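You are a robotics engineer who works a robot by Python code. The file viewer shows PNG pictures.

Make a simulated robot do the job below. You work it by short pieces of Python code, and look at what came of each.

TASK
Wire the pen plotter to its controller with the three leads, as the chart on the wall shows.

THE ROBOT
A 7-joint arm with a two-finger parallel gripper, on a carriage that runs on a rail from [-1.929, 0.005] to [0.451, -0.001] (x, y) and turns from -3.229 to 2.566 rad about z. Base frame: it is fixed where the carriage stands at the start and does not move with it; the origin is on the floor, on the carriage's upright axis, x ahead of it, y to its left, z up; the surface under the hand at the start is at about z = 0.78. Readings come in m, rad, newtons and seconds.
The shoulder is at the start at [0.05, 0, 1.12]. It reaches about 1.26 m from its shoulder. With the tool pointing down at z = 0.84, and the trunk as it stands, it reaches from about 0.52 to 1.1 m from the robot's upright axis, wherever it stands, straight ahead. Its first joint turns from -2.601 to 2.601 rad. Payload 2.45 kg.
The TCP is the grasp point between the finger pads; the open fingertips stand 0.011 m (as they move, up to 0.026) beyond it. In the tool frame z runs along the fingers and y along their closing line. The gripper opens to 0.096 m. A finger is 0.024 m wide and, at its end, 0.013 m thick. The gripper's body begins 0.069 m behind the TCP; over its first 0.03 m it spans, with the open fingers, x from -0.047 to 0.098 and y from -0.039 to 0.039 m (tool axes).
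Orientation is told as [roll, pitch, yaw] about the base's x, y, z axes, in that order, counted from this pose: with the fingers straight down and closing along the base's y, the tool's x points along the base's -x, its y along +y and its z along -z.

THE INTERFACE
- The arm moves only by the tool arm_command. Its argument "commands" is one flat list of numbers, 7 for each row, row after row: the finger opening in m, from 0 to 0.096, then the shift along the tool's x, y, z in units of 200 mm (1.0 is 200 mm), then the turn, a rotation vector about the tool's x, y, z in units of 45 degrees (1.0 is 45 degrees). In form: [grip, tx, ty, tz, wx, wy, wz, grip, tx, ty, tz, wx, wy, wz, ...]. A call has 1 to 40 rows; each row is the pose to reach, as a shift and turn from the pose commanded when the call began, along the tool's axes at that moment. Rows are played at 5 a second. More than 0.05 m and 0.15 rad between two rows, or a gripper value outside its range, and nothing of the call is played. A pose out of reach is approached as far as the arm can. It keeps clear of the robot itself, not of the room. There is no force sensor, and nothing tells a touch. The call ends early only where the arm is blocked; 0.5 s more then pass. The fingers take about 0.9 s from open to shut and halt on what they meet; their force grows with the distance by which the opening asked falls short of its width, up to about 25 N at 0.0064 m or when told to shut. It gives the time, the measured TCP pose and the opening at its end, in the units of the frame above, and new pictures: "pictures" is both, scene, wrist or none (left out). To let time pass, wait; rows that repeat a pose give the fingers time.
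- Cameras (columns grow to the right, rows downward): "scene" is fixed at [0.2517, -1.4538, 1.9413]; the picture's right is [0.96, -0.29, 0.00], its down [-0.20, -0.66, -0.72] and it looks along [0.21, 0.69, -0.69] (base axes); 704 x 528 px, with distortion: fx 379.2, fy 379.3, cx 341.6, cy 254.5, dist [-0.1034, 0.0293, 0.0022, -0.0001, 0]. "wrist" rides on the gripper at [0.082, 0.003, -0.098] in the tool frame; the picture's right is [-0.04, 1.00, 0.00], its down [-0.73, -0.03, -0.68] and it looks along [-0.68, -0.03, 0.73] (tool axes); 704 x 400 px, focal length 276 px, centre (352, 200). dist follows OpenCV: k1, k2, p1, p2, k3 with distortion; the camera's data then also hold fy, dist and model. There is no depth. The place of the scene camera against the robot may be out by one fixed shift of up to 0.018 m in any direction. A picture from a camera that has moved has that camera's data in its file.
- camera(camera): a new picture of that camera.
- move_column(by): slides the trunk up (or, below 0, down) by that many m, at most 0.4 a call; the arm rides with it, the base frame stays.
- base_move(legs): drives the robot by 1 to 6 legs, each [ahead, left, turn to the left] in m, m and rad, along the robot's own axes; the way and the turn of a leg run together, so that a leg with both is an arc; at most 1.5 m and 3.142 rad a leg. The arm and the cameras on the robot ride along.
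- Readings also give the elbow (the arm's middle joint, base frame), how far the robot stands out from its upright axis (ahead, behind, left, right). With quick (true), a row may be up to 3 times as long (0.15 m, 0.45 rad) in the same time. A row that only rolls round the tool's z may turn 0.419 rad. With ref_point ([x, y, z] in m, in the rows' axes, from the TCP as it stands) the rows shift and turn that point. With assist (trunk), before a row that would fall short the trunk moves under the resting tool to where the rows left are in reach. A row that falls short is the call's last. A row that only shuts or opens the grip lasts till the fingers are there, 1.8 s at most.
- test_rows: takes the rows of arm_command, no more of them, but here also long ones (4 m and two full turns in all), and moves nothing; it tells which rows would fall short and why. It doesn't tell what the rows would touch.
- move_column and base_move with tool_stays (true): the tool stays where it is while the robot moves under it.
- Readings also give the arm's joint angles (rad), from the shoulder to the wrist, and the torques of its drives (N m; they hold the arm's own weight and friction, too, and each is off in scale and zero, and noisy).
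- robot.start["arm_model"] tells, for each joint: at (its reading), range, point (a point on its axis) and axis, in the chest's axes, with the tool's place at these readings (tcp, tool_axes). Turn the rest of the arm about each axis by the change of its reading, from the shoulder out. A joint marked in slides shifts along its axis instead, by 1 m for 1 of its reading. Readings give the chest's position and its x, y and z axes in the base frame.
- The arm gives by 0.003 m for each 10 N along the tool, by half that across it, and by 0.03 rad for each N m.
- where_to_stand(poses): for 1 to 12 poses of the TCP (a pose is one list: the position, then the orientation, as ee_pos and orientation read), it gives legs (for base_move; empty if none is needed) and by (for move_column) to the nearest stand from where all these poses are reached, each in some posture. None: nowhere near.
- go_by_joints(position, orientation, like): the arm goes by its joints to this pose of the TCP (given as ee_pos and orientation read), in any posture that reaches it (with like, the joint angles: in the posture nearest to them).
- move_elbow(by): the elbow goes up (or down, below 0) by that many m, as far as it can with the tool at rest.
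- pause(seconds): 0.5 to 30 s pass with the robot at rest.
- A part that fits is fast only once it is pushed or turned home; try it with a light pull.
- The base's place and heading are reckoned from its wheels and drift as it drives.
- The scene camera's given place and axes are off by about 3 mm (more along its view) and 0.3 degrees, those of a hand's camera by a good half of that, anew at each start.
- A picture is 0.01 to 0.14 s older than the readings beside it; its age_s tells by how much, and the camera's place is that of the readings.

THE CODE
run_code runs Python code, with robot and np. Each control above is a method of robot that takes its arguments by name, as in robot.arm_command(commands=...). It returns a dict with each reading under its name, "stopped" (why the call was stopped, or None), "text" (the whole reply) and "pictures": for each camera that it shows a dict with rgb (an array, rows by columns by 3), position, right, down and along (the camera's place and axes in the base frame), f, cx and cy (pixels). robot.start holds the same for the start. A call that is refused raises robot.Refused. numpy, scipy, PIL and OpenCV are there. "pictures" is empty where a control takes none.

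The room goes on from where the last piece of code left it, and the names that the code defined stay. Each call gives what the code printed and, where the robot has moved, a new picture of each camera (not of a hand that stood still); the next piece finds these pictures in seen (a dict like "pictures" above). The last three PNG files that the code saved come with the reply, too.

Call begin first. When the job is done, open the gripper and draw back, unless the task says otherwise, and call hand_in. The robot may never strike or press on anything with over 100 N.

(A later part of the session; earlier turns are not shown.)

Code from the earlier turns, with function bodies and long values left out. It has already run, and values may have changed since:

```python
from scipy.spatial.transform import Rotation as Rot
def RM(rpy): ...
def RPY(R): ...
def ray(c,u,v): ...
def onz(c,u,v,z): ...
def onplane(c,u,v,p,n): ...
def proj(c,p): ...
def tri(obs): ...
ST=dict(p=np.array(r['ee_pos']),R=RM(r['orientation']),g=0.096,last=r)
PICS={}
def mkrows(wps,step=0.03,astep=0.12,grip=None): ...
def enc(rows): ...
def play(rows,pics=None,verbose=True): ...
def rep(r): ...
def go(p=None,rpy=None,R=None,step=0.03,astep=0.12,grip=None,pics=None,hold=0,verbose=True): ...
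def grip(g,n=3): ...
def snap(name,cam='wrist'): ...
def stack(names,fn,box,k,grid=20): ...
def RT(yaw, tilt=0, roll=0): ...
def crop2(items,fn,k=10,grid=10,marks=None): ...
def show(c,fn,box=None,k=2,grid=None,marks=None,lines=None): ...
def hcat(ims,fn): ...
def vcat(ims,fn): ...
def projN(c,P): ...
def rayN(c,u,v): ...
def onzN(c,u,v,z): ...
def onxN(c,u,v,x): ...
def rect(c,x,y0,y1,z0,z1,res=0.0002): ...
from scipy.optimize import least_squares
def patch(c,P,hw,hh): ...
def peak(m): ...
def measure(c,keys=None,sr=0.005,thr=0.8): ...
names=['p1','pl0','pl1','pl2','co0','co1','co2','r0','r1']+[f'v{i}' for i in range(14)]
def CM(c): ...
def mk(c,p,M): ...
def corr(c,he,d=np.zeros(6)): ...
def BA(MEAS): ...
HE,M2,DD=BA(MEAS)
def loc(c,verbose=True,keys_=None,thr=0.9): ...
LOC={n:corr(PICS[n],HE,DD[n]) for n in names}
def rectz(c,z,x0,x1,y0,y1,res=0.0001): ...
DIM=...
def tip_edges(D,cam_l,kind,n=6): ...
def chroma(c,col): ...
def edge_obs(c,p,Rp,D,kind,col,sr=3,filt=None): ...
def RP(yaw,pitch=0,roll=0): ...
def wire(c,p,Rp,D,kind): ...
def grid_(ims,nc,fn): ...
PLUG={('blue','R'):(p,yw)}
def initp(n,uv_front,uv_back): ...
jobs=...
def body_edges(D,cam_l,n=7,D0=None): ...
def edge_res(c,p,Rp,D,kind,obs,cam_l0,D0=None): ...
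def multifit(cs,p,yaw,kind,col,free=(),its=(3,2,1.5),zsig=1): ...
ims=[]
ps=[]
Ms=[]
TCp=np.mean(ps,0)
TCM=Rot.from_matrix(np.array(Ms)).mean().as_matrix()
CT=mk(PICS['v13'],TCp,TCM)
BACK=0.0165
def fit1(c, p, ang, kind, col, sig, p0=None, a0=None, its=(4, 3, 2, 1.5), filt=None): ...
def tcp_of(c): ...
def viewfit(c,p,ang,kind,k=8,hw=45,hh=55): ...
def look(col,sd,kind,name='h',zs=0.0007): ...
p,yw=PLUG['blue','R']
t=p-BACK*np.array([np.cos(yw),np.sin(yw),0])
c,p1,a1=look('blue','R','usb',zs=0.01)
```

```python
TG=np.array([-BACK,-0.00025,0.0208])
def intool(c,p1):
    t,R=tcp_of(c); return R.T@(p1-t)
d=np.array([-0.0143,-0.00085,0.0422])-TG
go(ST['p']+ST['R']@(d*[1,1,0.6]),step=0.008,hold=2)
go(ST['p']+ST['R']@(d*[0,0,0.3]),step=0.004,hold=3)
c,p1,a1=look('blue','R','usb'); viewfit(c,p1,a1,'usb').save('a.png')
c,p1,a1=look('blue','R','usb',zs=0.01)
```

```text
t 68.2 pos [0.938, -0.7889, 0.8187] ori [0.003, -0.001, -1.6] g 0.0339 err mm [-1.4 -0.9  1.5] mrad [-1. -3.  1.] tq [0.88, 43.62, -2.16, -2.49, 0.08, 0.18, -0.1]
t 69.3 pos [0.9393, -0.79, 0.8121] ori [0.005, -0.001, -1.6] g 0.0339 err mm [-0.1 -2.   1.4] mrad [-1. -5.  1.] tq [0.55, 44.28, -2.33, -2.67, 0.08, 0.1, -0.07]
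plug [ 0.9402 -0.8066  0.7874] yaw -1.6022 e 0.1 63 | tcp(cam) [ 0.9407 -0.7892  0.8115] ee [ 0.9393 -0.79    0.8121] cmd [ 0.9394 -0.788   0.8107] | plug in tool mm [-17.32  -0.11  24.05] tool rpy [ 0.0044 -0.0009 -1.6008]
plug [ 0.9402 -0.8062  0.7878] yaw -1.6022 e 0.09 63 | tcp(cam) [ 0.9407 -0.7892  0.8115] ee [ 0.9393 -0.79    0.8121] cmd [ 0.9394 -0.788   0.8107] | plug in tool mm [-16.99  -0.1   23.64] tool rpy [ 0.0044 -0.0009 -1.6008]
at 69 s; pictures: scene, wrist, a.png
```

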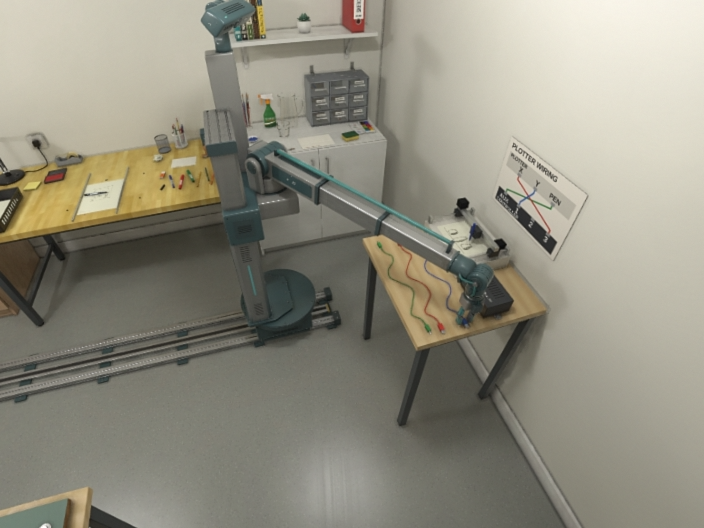

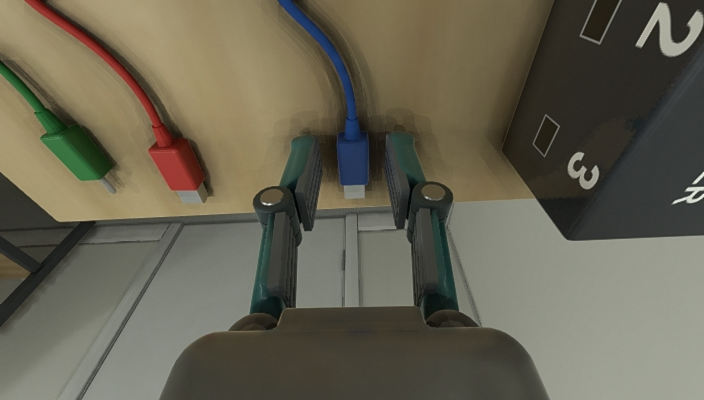

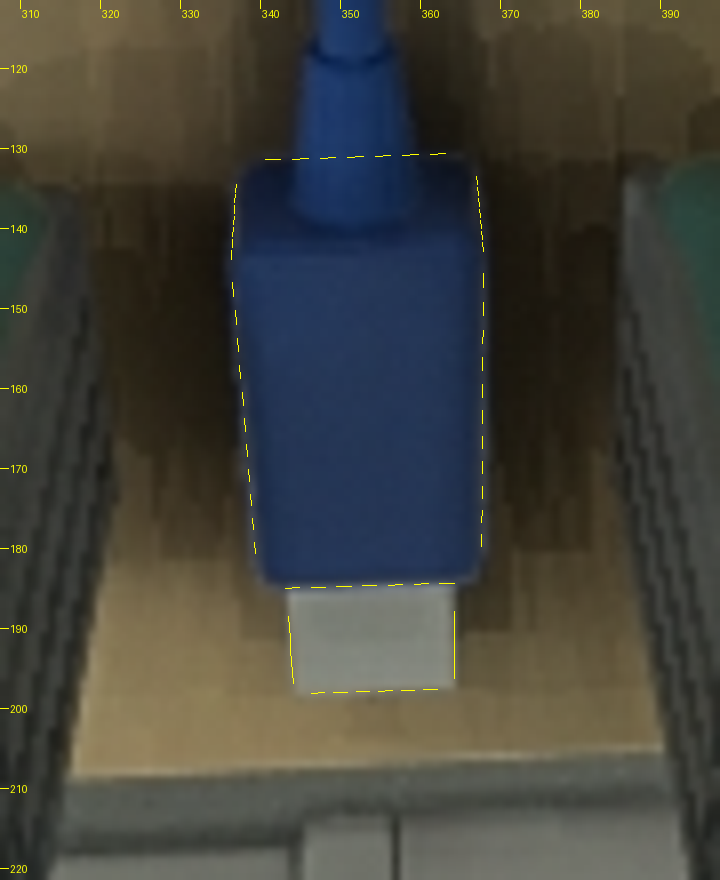

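```python
go(ST['p']+ST['R']@np.array([-0.0005,0,0.003]),step=0.002,hold=3)
c=snap('g0'); cl=loc(c)
p,yw=PLUG['blue','R']
p1,a1,e,n=fit1(cl,p,(yw,0,0),'usb','blue',[0.01,0.01,0.01,0.2,0.002,0.002]); print('pre',p1,a1,e,intool(cl,p1)*1000,'known',p,intool(cl,p)*1000)
grip(0.022,2); grip(0.0,3)
c=snap('g1'); cl=loc(c)
p2,a2,e,n=fit1(cl,p,(yw,0,0),'usb','blue',[0.01,0.01,0.01,0.2,0.002,0.002]); print('post',p2,a2,e,intool(cl,p2)*1000)
hcat([viewfit(loc(PICS['g0']),p1,a1,'usb'),viewfit(cl,p2,a2,'usb')],'a.png')
```

```text
t 70.4 pos [0.9383, -0.7904, 0.8101] ori [0.003, -0.001, -1.6] g 0.0339 err mm [-1.1 -1.9  2.4] mrad [-1. -3.  1.] tq [0.61, 44.55, -2.45, -2.66, 0.06, 0.09, -0.08]
loc [ 0.8  0.3  0.2  1.5 -1.4  0.1] ['S3', 'lS3'] max e 0.12
pre [ 0.9394 -0.8062  0.7876] [-1.603  -0.0001 -0.    ] 0.15750671961965307 [-16.3702   0.188   21.9369] known [ 0.9394 -0.8067  0.7868] [-16.9225   0.1915  22.6996]
t 71.4 pos [0.9383, -0.7903, 0.8102] ori [0.003, -0.001, -1.6] g 0.0218 err mm [-1.1 -1.8  2.5] mrad [-1. -3.  1.] tq [0.51, 44.6, -2.14, -2.57, 0.08, 0.11, -0.12]
t 72.6 pos [0.9383, -0.7903, 0.8101] ori [0.003, -0.001, -1.6] g 0.0161 err mm [-1.1 -1.8  2.4] mrad [-1. -3.  1.] tq [0.49, 44.47, -2.44, -2.78, 0.09, 0.12, -0.09]
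loc [ 0.7  0.3  0.2  1.5 -1.3  0.1] ['S3', 'lS3'] max e 0.12
post [ 0.939  -0.8077  0.7859] [-1.5976 -0.0004 -0.0002] 0.11408128069791634 [-17.9037  -0.2823  23.5862]
loc [ 0.8  0.3  0.2  1.5 -1.4  0.1] ['S3', 'lS3'] max e 0.12
at 73 s; pictures: scene, wrist, a.png
```

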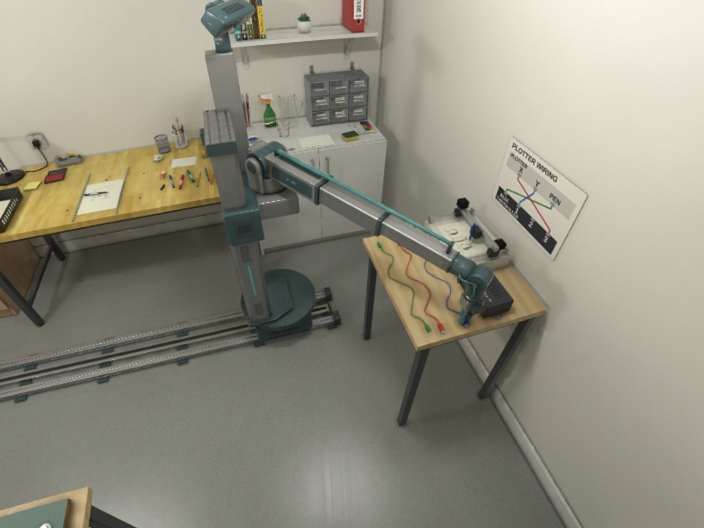

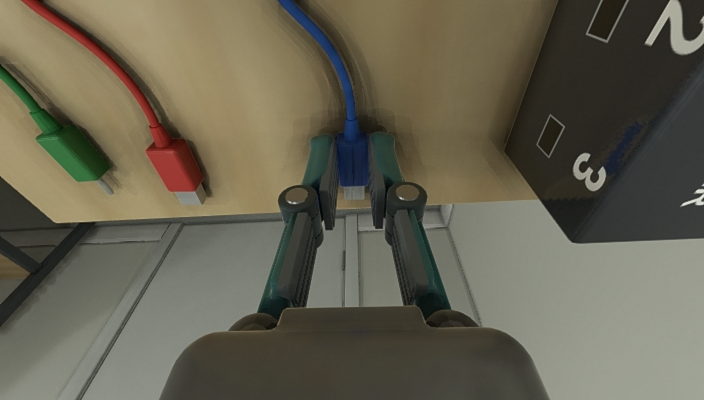

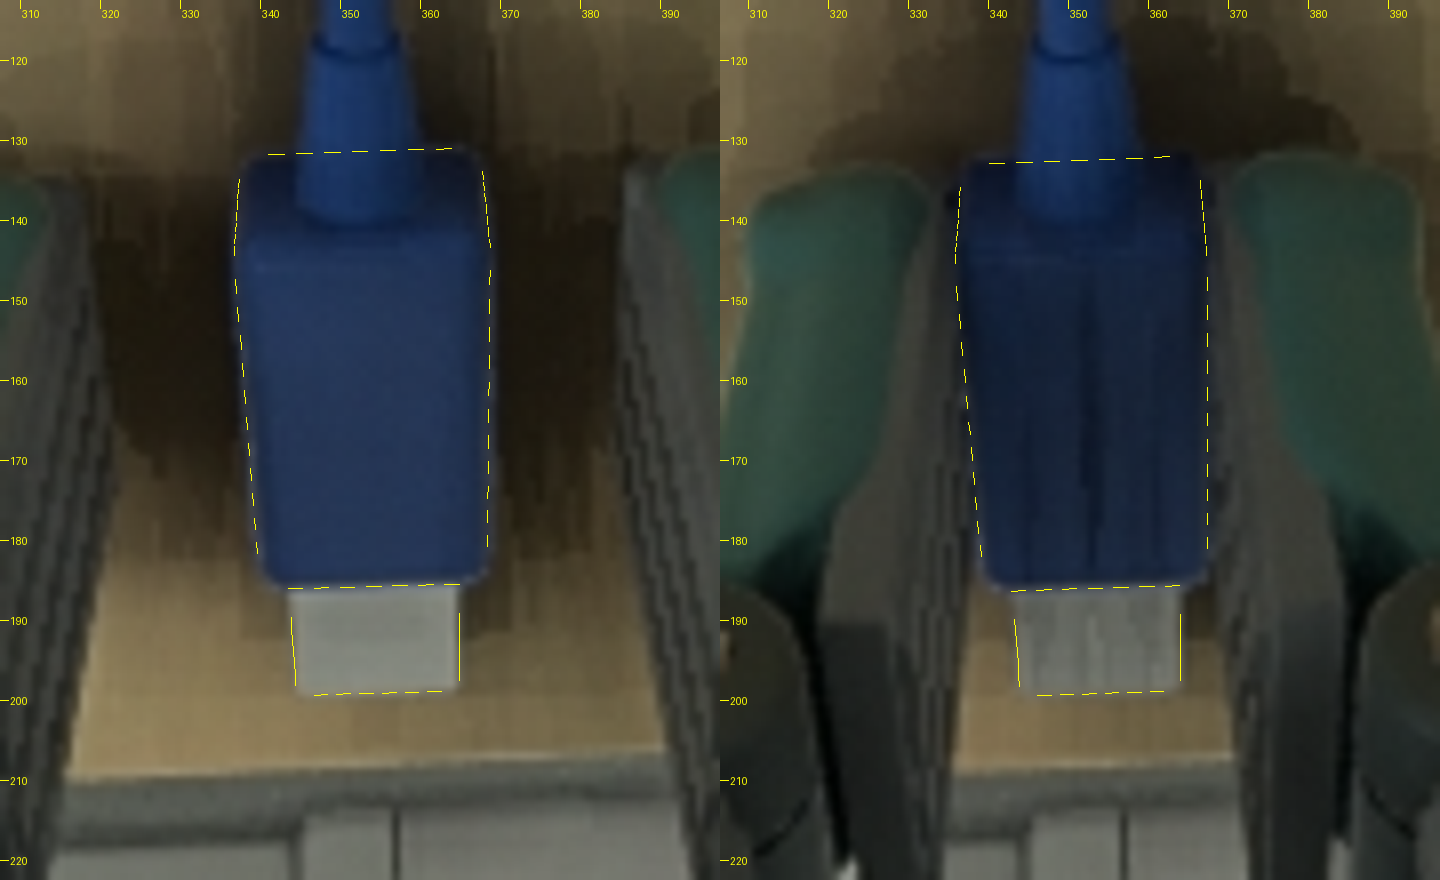

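```python
grip(0.026,3)
go(ST['p']+np.array([0,0,-0.002]),step=0.002,hold=3)
c=snap('g0'); cl=loc(c)
p1,a1,e,n=fit1(cl,p,(yw,0,0),'usb','blue',[0.01,0.01,0.01,0.2,0.002,0.002]); print('pre',p1,a1,e,intool(cl,p1)*1000,'known',p,intool(cl,p)*1000)
grip(0.0,3)
c=snap('g1'); cl=loc(c)
p2,a2,e,n=fit1(cl,p,(yw,0,0),'usb','blue',[0.01,0.01,0.00005,0.2,0.002,0.002]); print('post',p2,a2,e,intool(cl,p2)*1000)
hcat([viewfit(loc(PICS['g0']),p1,a1,'usb'),viewfit(cl,p2,a2,'usb')],'a.png')
```

```text
t 73.8 pos [0.9383, -0.7903, 0.8102] ori [0.003, -0.001, -1.6] g 0.026 err mm [-1.1 -1.8  2.5] mrad [-1. -3.  1.] tq [0.59, 44.6, -2.32, -2.45, 0.07, 0.12, -0.1]
t 74.8 pos [0.9387, -0.7895, 0.808] ori [0.003, -0.001, -1.6] g 0.026 err mm [-0.7 -1.   2.3] mrad [-1. -3.  1.] tq [0.77, 44.78, -2.11, -2.29, 0.07, 0.11, -0.09]
loc [ 0.5  1.   0.   1.  -0.7  0.2] ['S3', 'lS3'] max e 0.07
pre [ 0.939  -0.8059  0.7878] [-1.6017 -0.      0.0001] 0.11121612237254085 [-16.7414  -1.2143  18.8037] known [ 0.9394 -0.8067  0.7868] [-17.591   -0.8136  19.831 ]
t 76.0 pos [0.9387, -0.7896, 0.8082] ori [0.005, -0.001, -1.6] g 0.0158 err mm [-0.7 -1.1  2.5] mrad [-1. -5.  1.] tq [0.58, 43.93, -2.4, -2.71, 0.1, 0.1, -0.09]
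loc [ 0.4  1.  -0.   1.  -0.7  0.2] ['S3', 'lS3'] max e 0.07
post [ 0.9401 -0.8067  0.7868] [-1.5932 -0.0003 -0.0001] 0.11849952433976674 [-17.4499  -0.1291  20.0666]
loc [ 0.5  1.   0.   1.  -0.7  0.2] ['S3', 'lS3'] max e 0.07
at 76 s; pictures: scene, wrist, a.png
```

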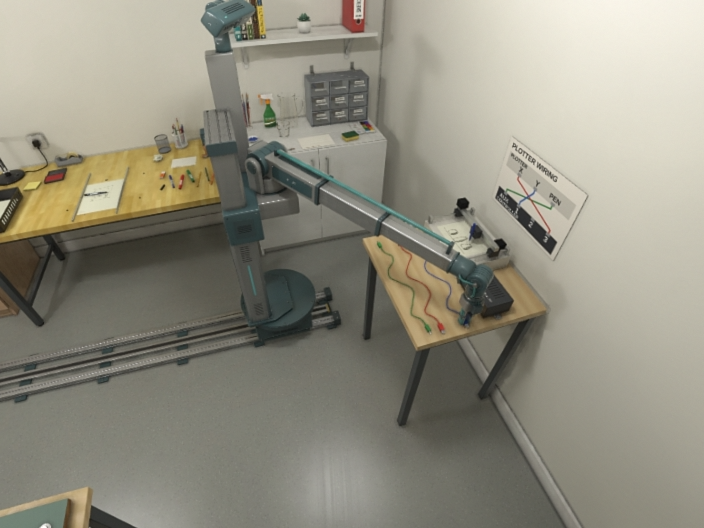

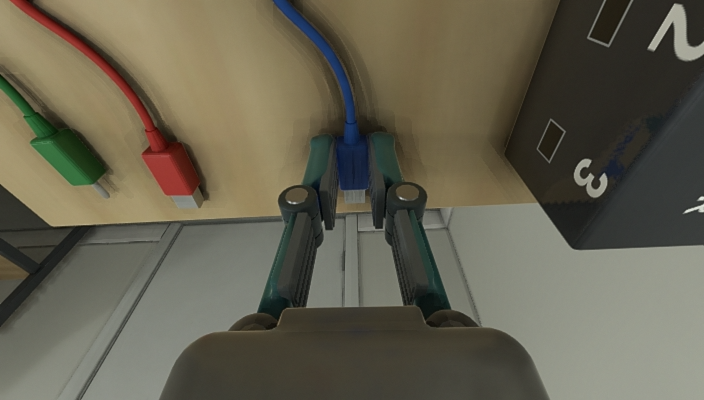

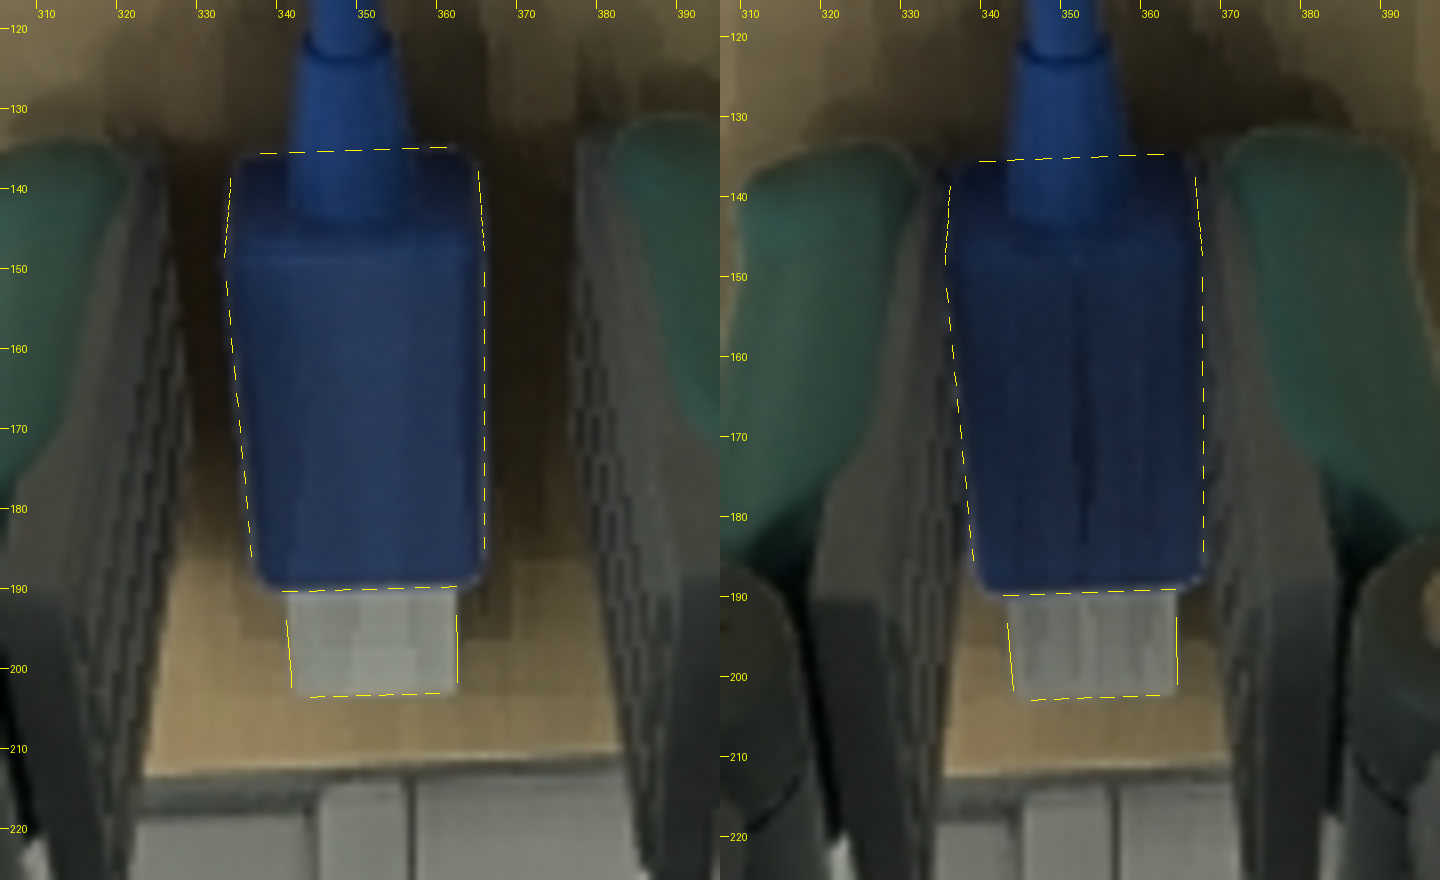

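```python
def setinh(c,p,a):
    t,R=tcp_of(c); INH['p']=R.T@(p-t); INH['R']=R.T@RP(*a)
INH={}
setinh(cl,p2,a2); print(INH)
go(ST['p']+[0,0,0.045],step=0.012,verbose=False)
go([0.935,-0.70,0.85],R=RT(0),step=0.015,astep=0.1,verbose=False)
go([0.97,-0.6867,0.831],step=0.01,hold=3)
def inhand(c,kind,col,free=False):
    t,R=tcp_of(c); p=t+R@INH['p']; a=Rot.from_matrix(R@INH['R']).as_euler('xyz')[::-1]
    p1,a1,e,n=fit1(c,p,a,kind,col,[0.003,0.003,0.003 if free else 0.0001,0.05,0.05 if free else 0.002,0.005],its=(2.5,1.5))
    return p,a,p1,a1,e
c=snap('i0'); cl=loc(c)
pp,aa,p1,a1,e=inhand(cl,'usb','blue'); print(pp,aa,p1,a1,e)
hcat([viewfit(cl,pp,aa,'usb',hh=70),viewfit(cl,p1,a1,'usb',hh=70)],'a.png')
```

```text
{'p': array([-0.0174, -0.0001,  0.0201]), 'R': array([[-1.    ,  0.0069,  0.0003],
       [ 0.0069,  1.    ,  0.0046],
       [-0.0002,  0.0046, -1.    ]])}
t 82.7 pos [0.9686, -0.6871, 0.8329] ori [0.003, -0.006, -0.004] g 0.0 err mm [-1.4 -0.4  1.9] mrad [ 3. -6. -4.] tq [0.71, 41.95, -1.9, -2.15, 0.08, 0.13, -0.1]
loc [ 0.4  0.7  0.9 -1.4 -0.2 -0.4] ['PEN', 'lPEN', 'AUX', 'lS1', 'S3', 'lS3'] max e 0.07
[ 0.9866 -0.6882  0.8118] [ 0.0026 -0.0059 -0.0034] [ 0.9858 -0.6895  0.8118] [-0.0025 -0.0059 -0.0035] 0.5702334495818033
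at 83 s; pictures: scene, wrist, a.png
```

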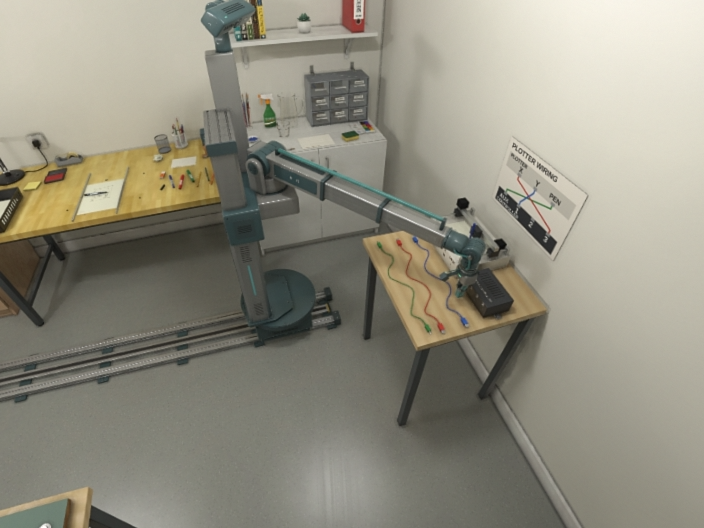

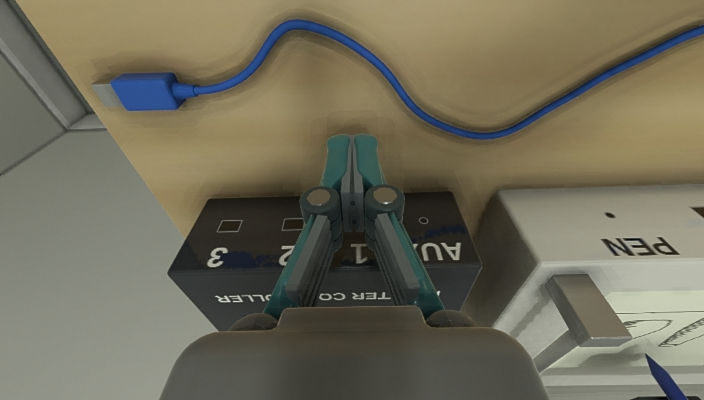

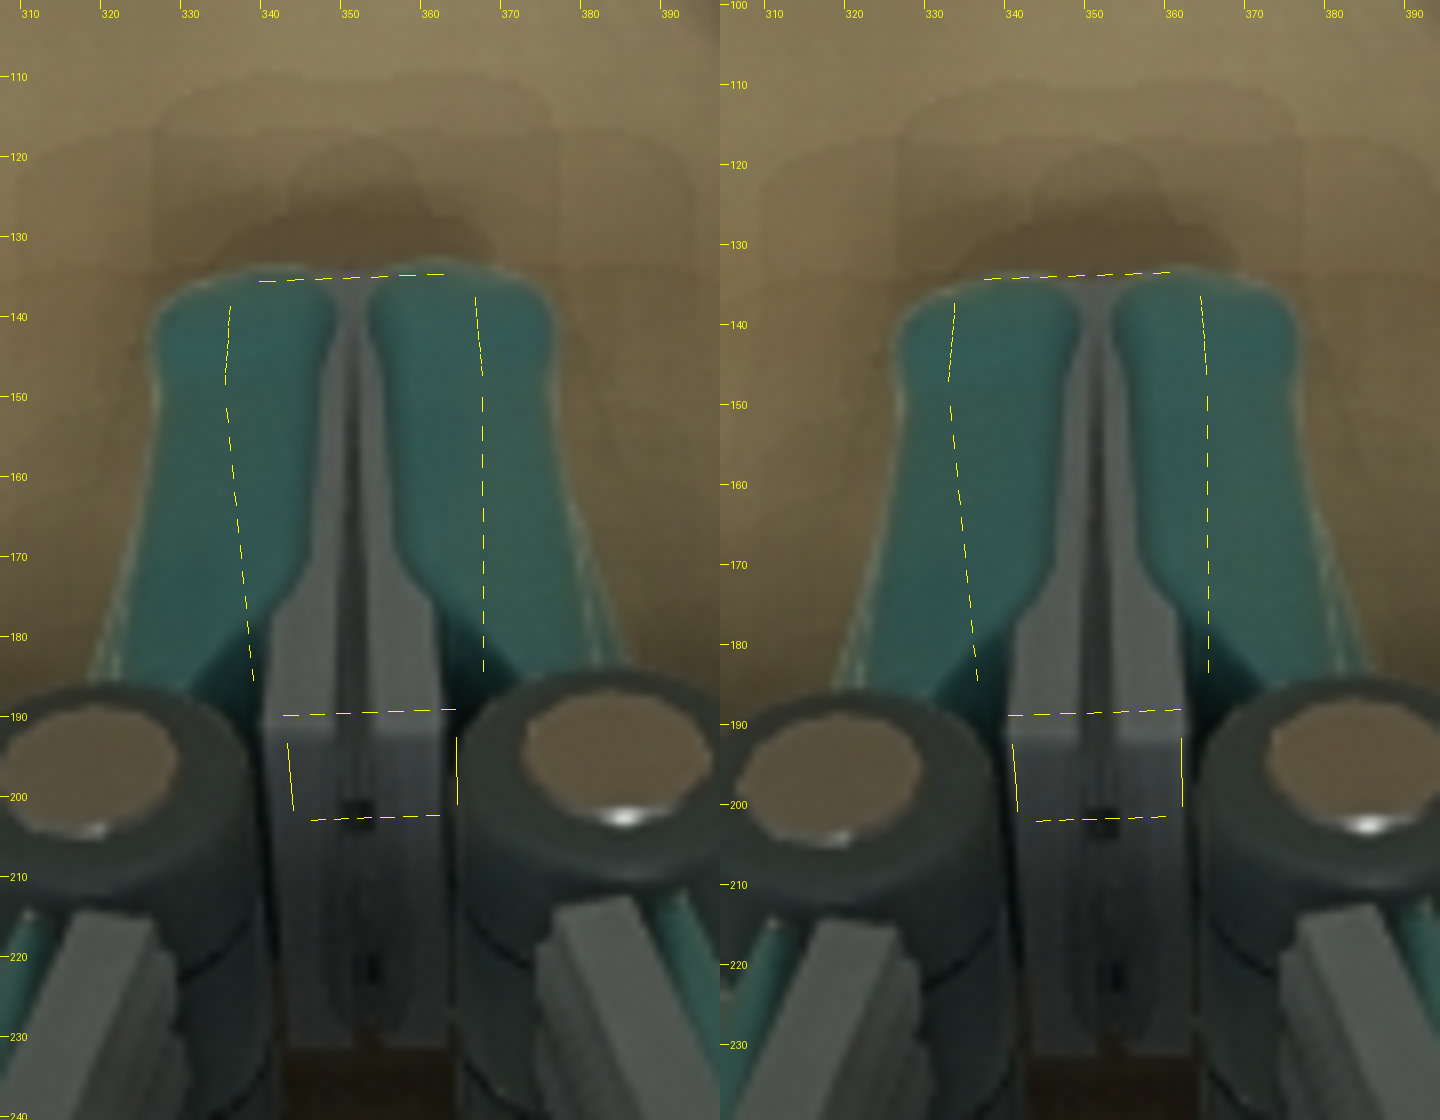

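```python
p3,a3,e,n=fit1(cl,p,(yw,0,0),'usb','blue',[0.01,0.01,0.0001,0.2,0.002,0.002],its=(6,4,3,2)); print(p3,a3,e,n,'before',p2,a2)
viewfit(cl,p3,a3,'usb',hw=70,hh=40).save('a.png')
PLUG['blue','R']=(p3,a3[0])
go([0.96,-0.70,0.86],verbose=False); grip(0.034)
p,yw=PLUG['blue','R']; t=p-BACK*np.array([np.cos(yw),np.sin(yw),0])
go([t[0],t[1],0.86],R=RT(yw),verbose=False)
go([t[0],t[1]+0.002,0.822],hold=3)
c,p1,a1=look('blue','R','usb'); viewfit(c,p1,a1,'usb').save('b.png')
```

```text
[ 0.9402 -0.8065  0.7868] [-1.5851 -0.0001 -0.0001] 0.05096930103578948 62 before [ 0.9401 -0.8067  0.7868] [-1.5932 -0.0003 -0.0001]
t 84.8 pos [0.9598, -0.7007, 0.8604] ori [0.003, -0.006, -0.004] g 0.0341 err mm [-0.2 -0.7  0.4] mrad [ 3. -6. -4.] tq [0.54, 41.93, -0.82, -1.22, 0.06, 0.11, -0.08]
t 89.2 pos [0.9408, -0.7892, 0.8231] ori [0.002, -0.002, -1.589] g 0.0341 err mm [ 0.4 -1.2  1.1] mrad [-2. -2. -4.] tq [0.74, 44.5, -1.99, -2.41, 0.07, 0.12, -0.1]
plug [ 0.9397 -0.8067  0.7875] yaw -1.5862 e 0.09 63 | tcp(cam) [ 0.9407 -0.7888  0.8225] ee [ 0.9408 -0.7892  0.8231] cmd [ 0.9404 -0.788   0.822 ] | plug in tool mm [-17.8   -0.76  35.08] tool rpy [ 0.0016 -0.003  -1.5887]
at 89 s; pictures: scene, wrist, a.png, b.png
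```

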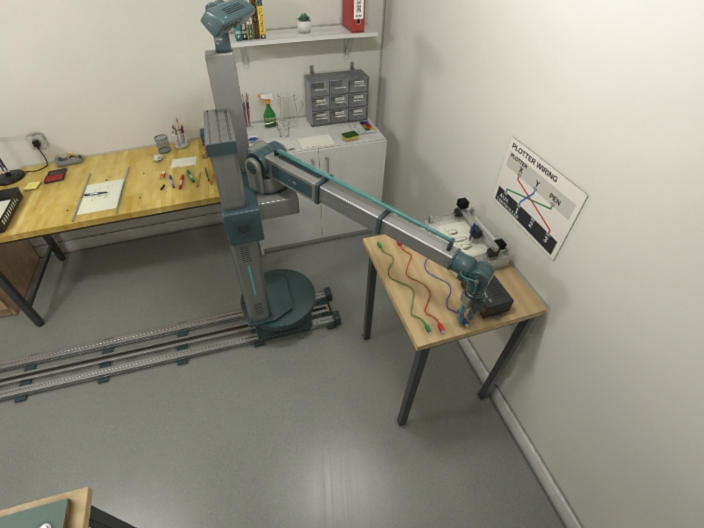

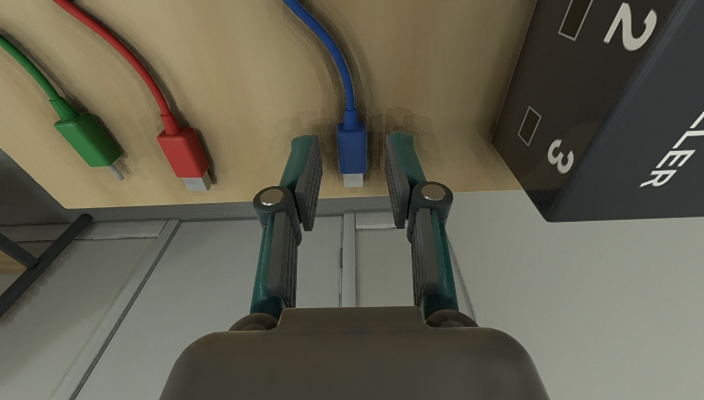

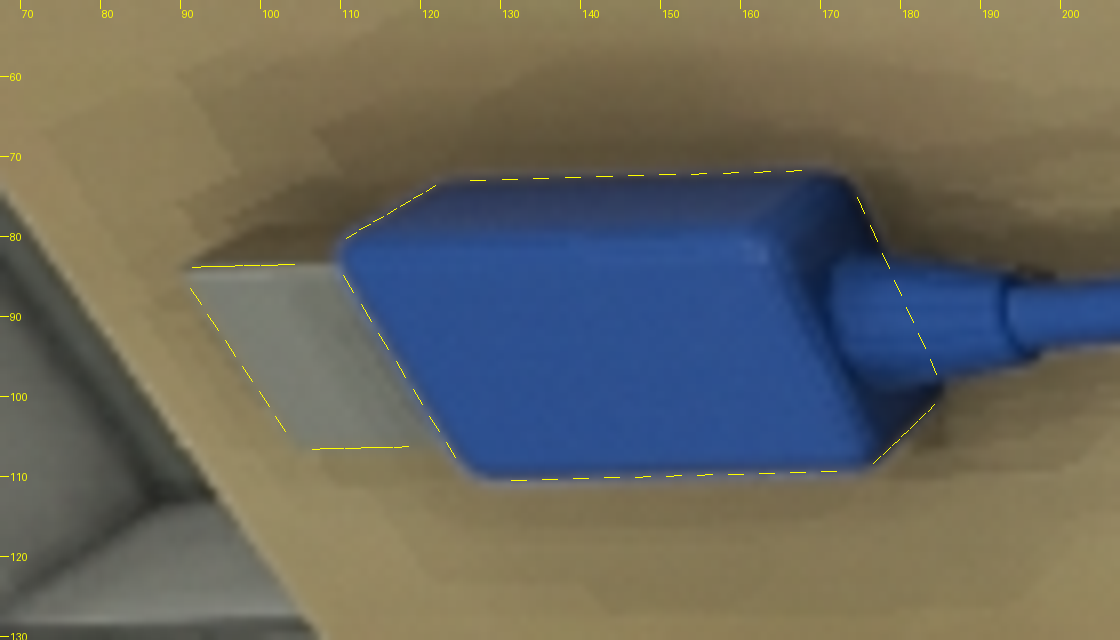

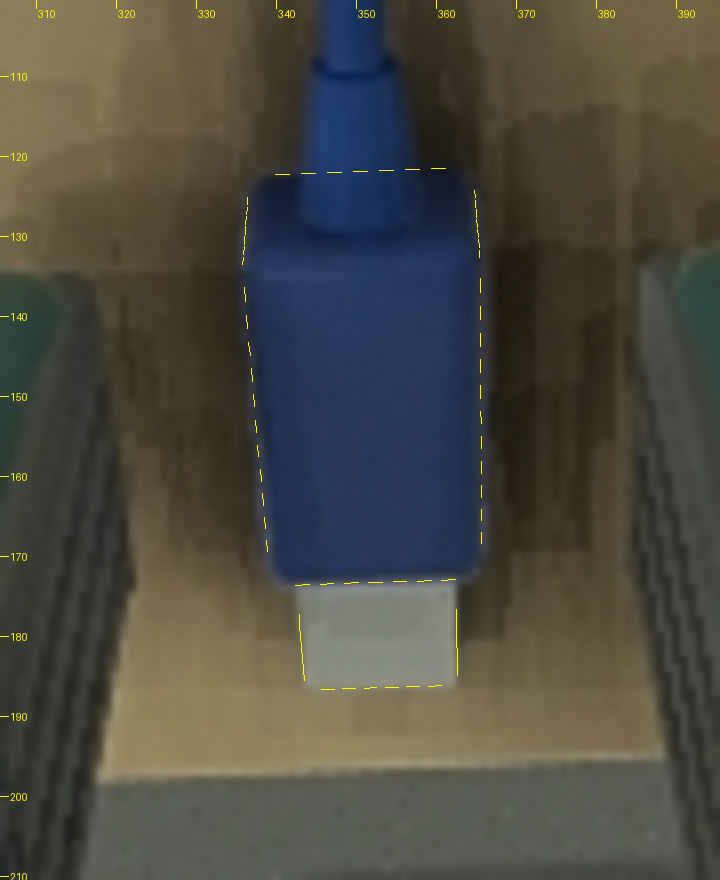

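```python
def tq(n=4):
    return np.mean([robot.camera(camera='wrist').get('joint torques') or robot.pause(seconds=0.5)['joint torques'] for i in range(n)],0)
r=robot.camera(camera='wrist'); print([k for k in r])
grip(0.024,2)
go(ST['p']+ST['R']@np.array([-0.0012,-0.0005,0.012]),step=0.005,hold=3)
base=None
for i in range(8):
    r=go(ST['p']+[0,0,-0.001],hold=2,verbose=False)
    T=np.mean([r['joint torques']]+[robot.pause(seconds=0.5)['joint torques'] for k in range(2)],0)
    c=snap('d'); cl=loc(c,verbose=False); t,R=tcp_of(cl)
    print(i,'cmd z',round(ST['p'][2],4),'loc',t,'plug in tool',intool(cl,p)*1000,'tq',np.round(T,2))
    if base is None: base=T[1]
    if T[1]<base-2.0: break
show(c,'a.png',(290,100,420,230),8,10)
```

```text
['stopped', 'text', 'taken', 'pictures']
t 90.2 pos [0.9408, -0.7893, 0.823] ori [0.002, -0.002, -1.589] g 0.0241 err mm [ 0.4 -1.3  1. ] mrad [-2. -2. -4.] tq [0.48, 44.89, -2.02, -2.03, 0.05, 0.09, -0.11]
t 91.5 pos [0.9389, -0.7915, 0.8117] ori [0.002, -0.002, -1.589] g 0.0241 err mm [-1.  -2.3  1.7] mrad [-2. -2. -4.] tq [0.46, 44.39, -2.36, -2.69, 0.08, 0.09, -0.07]
0 cmd z 0.809 loc [ 0.9396 -0.7904  0.8099] plug in tool [-16.0788   0.7336  23.1167] tq [ 0.69 44.45 -2.13 -2.47  0.08  0.11 -0.09]
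1 cmd z 0.808 loc [ 0.9397 -0.7904  0.8089] plug in tool [-16.0979   0.7388  22.0831] tq [ 0.61 44.59 -2.23 -2.5   0.07  0.11 -0.08]
2 cmd z 0.807 loc [ 0.9397 -0.7904  0.8089] plug in tool [-16.1088   0.7485  22.0873] tq [ 0.65 44.69 -2.32 -2.55  0.06  0.12 -0.09]
3 cmd z 0.806 loc [ 0.9401 -0.7897  0.8076] plug in tool [-16.8062   0.3544  20.8588] tq [ 0.7  44.67 -2.42 -2.73  0.07  0.1  -0.11]
4 cmd z 0.805 loc [ 0.9401 -0.7897  0.8076] plug in tool [-16.8285   0.3521  20.8438] tq [ 0.62 44.77 -2.37 -2.8   0.07  0.11 -0.08]
5 cmd z 0.804 loc [ 0.9405 -0.7898  0.8061] plug in tool [-16.6807  -0.1024  19.2438] tq [ 0.69 44.54 -2.31 -2.66  0.09  0.11 -0.09]
6 cmd z 0.803 loc [ 0.9405 -0.7898  0.8058] plug in tool [-16.7133  -0.0344  19.0164] tq [ 0.65 41.72 -2.25 -2.67  0.06  0.06 -0.08]
at 103 s; pictures: scene, wrist, a.png
```

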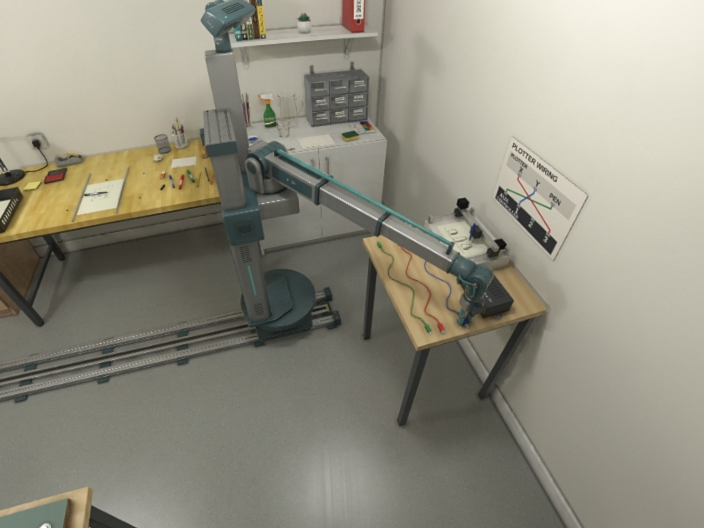

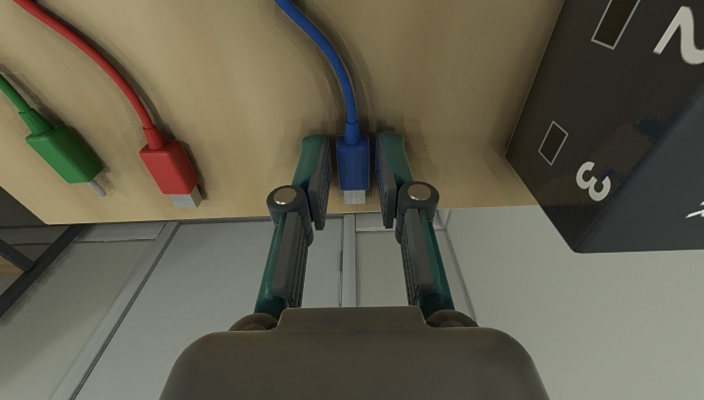

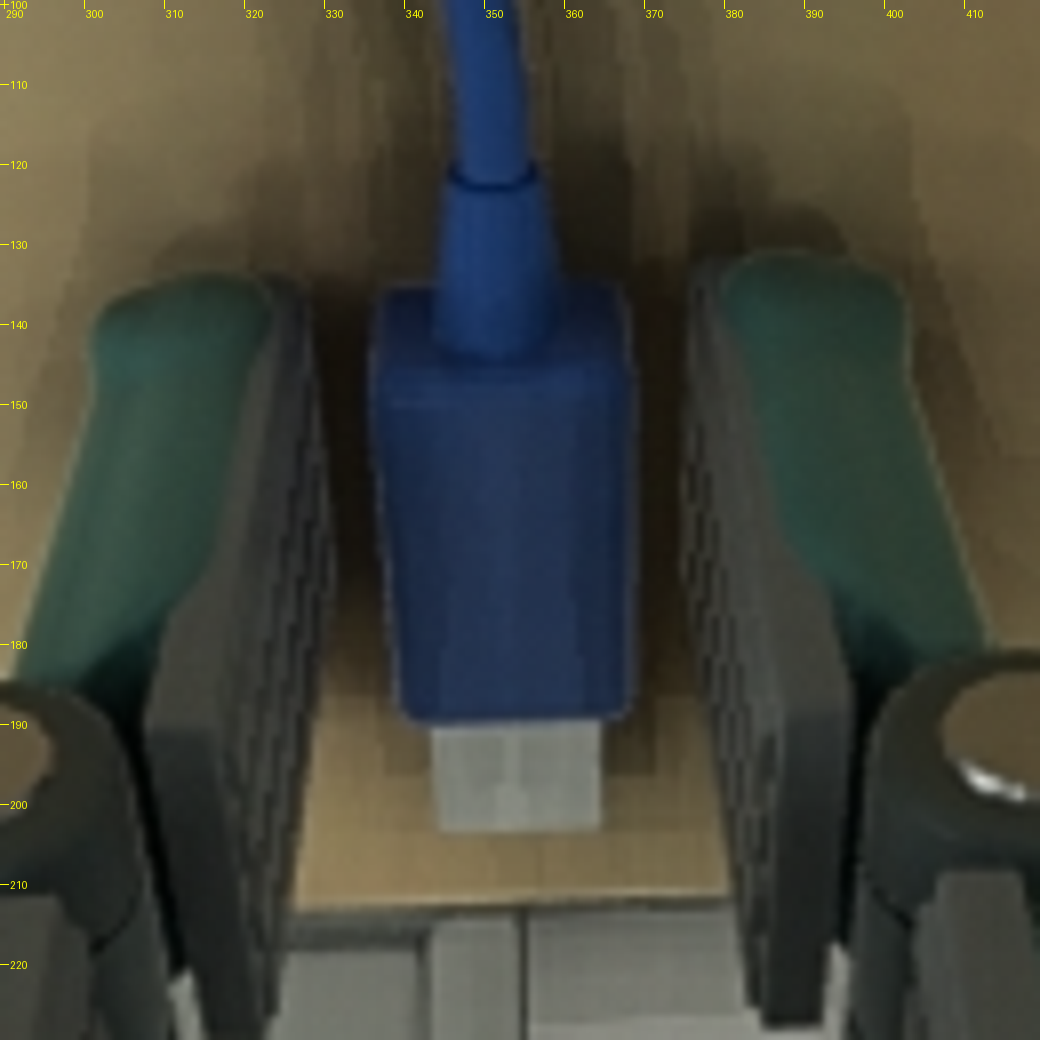

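```python
def status(tag):
    c=snap('d'); cl=loc(c,verbose=False); t,R=tcp_of(cl); r=ST['last']
    print(tag,'cmd',ST['p'],'loc',t,'g',r['grip_width'],'tq',r['joint torques'],r['joint angles']); return cl
go(ST['p']+[0,0,0.002],hold=2,verbose=False); status('up')
ims=[]
grip(0.0,3); cl=status('shut'); ims.append(show(cl,None,(310,110,395,215),5,10))
ST['last']=robot.pause(seconds=1.5); cl=status('wait'); ims.append(show(cl,None,(310,110,395,215),5,10))
for i in range(4):
    go(ST['p']+[0,0,0.002],hold=2,verbose=False); cl=status('lift'); ims.append(show(cl,None,(310,110,395,215),5,10))
grid_(ims,3,'a.png')
```

```text
up cmd [ 0.9399 -0.7892  0.805 ] loc [ 0.939  -0.7891  0.8072] g 0.0241 tq [0.38, 45.24, -2.17, -2.46, 0.09, 0.05, -0.07] [0.953, 1.471, 0.258, 0.258, 0.0, -1.47, 0.642]
t 105.4 pos [0.9381, -0.7911, 0.8077] ori [0.002, -0.002, -1.589] g 0.0163 err mm [-1.8 -1.9  2.7] mrad [-2. -2. -4.] tq [0.68, 44.91, -2.29, -2.45, 0.08, 0.1, -0.09]
shut cmd [ 0.9399 -0.7892  0.805 ] loc [ 0.9392 -0.7892  0.8073] g 0.0163 tq [0.68, 44.91, -2.29, -2.45, 0.08, 0.1, -0.09] [0.953, 1.473, 0.258, 0.258, 0.0, -1.47, 0.642]
wait cmd [ 0.9399 -0.7892  0.805 ] loc [ 0.9392 -0.7892  0.8073] g 0.0163 tq [0.58, 44.85, -2.32, -2.91, 0.07, 0.1, -0.08] [0.953, 1.473, 0.258, 0.258, 0.0, -1.47, 0.642]
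lift cmd [ 0.9399 -0.7892  0.807 ] loc [ 0.9398 -0.7897  0.8083] g 0.0163 tq [0.67, 45.17, -2.11, -2.36, 0.07, 0.03, -0.08] [0.953, 1.475, 0.258, 0.258, 0.0, -1.471, 0.642]
lift cmd [ 0.9399 -0.7892  0.809 ] loc [ 0.9393 -0.7894  0.8107] g 0.0163 tq [0.64, 45.31, -2.36, -2.7, 0.08, 0.04, -0.09] [0.953, 1.477, 0.258, 0.258, 0.0, -1.473, 0.642]
lift cmd [ 0.9399 -0.7892  0.811 ] loc [ 0.9397 -0.7899  0.8116] g 0.0163 tq [0.54, 45.09, -1.89, -2.3, 0.07, 0.1, -0.09] [0.953, 1.477, 0.258, 0.258, 0.0, -1.475, 0.642]
lift cmd [ 0.9399 -0.7892  0.813 ] loc [ 0.9406 -0.7899  0.8135] g 0.0163 tq [0.53, 45.24, -2.07, -2.25, 0.06, 0.09, -0.06] [0.951, 1.478, 0.258, 0.258, 0.0, -1.477, 0.642]
at 110 s; pictures: scene, wrist, a.png
```

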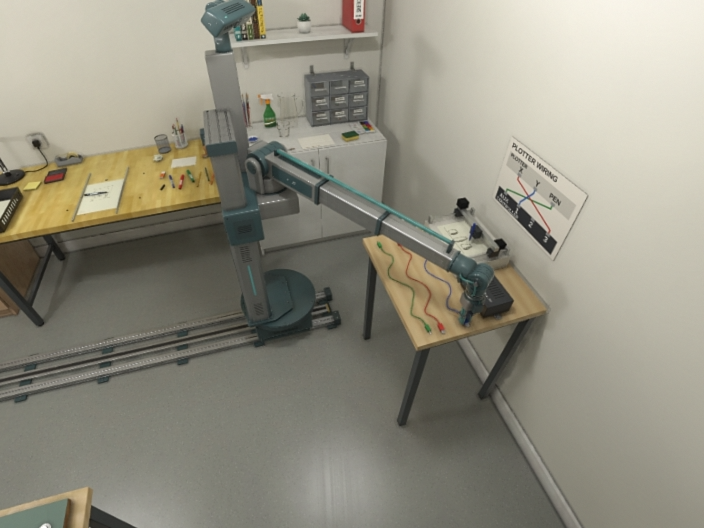

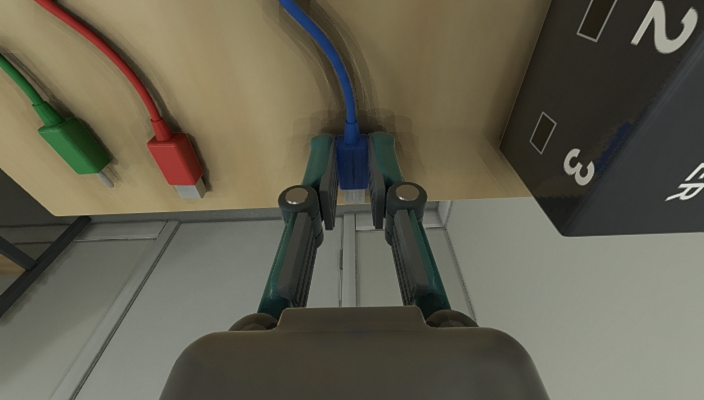

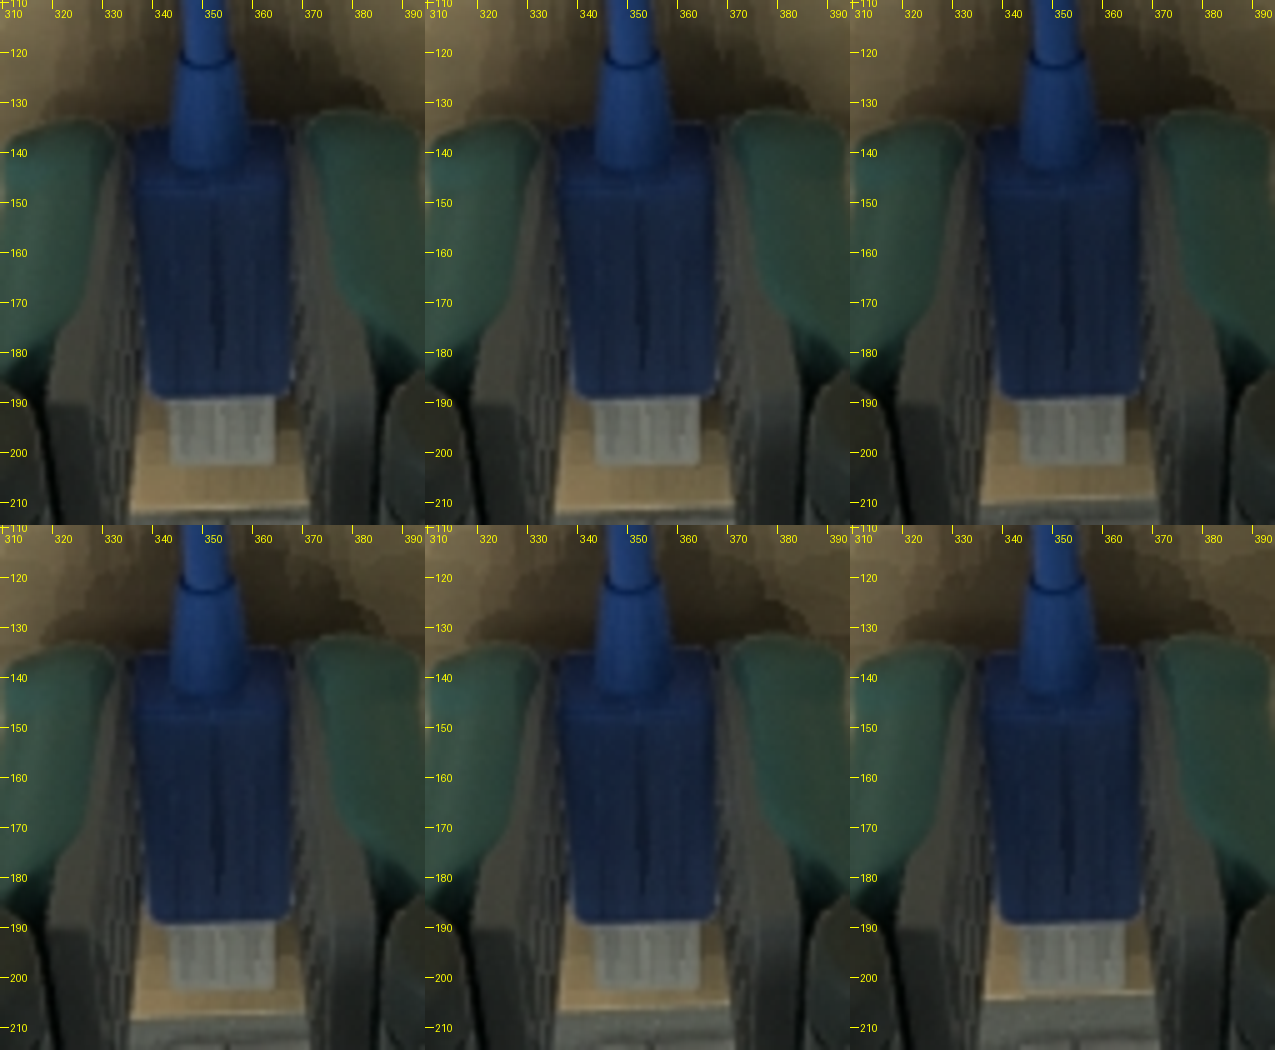

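```python
t,R=tcp_of(cl)
p2,a2,e,n=fit1(cl,t+R@[-0.017,0,0.0205],(yw,0,0),'usb','blue',[0.003,0.003,0.00005,0.1,0.002,0.002]); setinh(cl,p2,a2); print(INH,e)
def held(r=None):
    g=ST['last']['grip_width']
    if g<0.009: raise RuntimeError('lost plug %.4f'%g)
for i in range(3):
    go(ST['p']+[0,0,0.012],step=0.004); held()
c=snap('d'); cl=loc(c); pp,aa,p1,a1,e=inhand(cl,'usb','blue'); print(pp,aa,p1,a1,e)
viewfit(cl,pp,aa,'usb').save('a.png')
```

```text
{'p': array([-0.0175, -0.0002,  0.0205]), 'R': array([[-1.    ,  0.0035, -0.002 ],
       [ 0.0035,  1.    ,  0.0039],
       [ 0.002 ,  0.0039, -1.    ]])} 0.1018378102549206
t 110.8 pos [0.9383, -0.7899, 0.8268] ori [0.002, -0.002, -1.589] g 0.0163 err mm [-1.6 -0.7  1.8] mrad [-2. -2. -4.] tq [0.58, 45.28, -1.96, -2.32, 0.07, 0.05, -0.09]
t 111.8 pos [0.9397, -0.7892, 0.8387] ori [0.002, -0.002, -1.589] g 0.0163 err mm [-0.2  0.   1.7] mrad [-2. -2. -4.] tq [0.26, 45.33, -1.43, -1.88, 0.06, 0.06, -0.05]
t 112.8 pos [0.9395, -0.7911, 0.8503] ori [0.002, -0.002, -1.589] g 0.0163 err mm [-0.4 -1.9  1.3] mrad [-2. -2. -4.] tq [0.9, 45.16, -0.92, -1.18, 0.05, 0.03, -0.09]
loc [ 0.1  0.9 -0.3  0.9 -0.5  0.1] ['S3', 'lS3'] max e 0.07
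[ 0.9395 -0.8079  0.8291] [-1.5849  0.0022 -0.0013] [ 0.9394 -0.808   0.8291] [-1.5853  0.0017 -0.0018] 0.14543945093619268
at 113 s; pictures: scene, wrist, a.png
```

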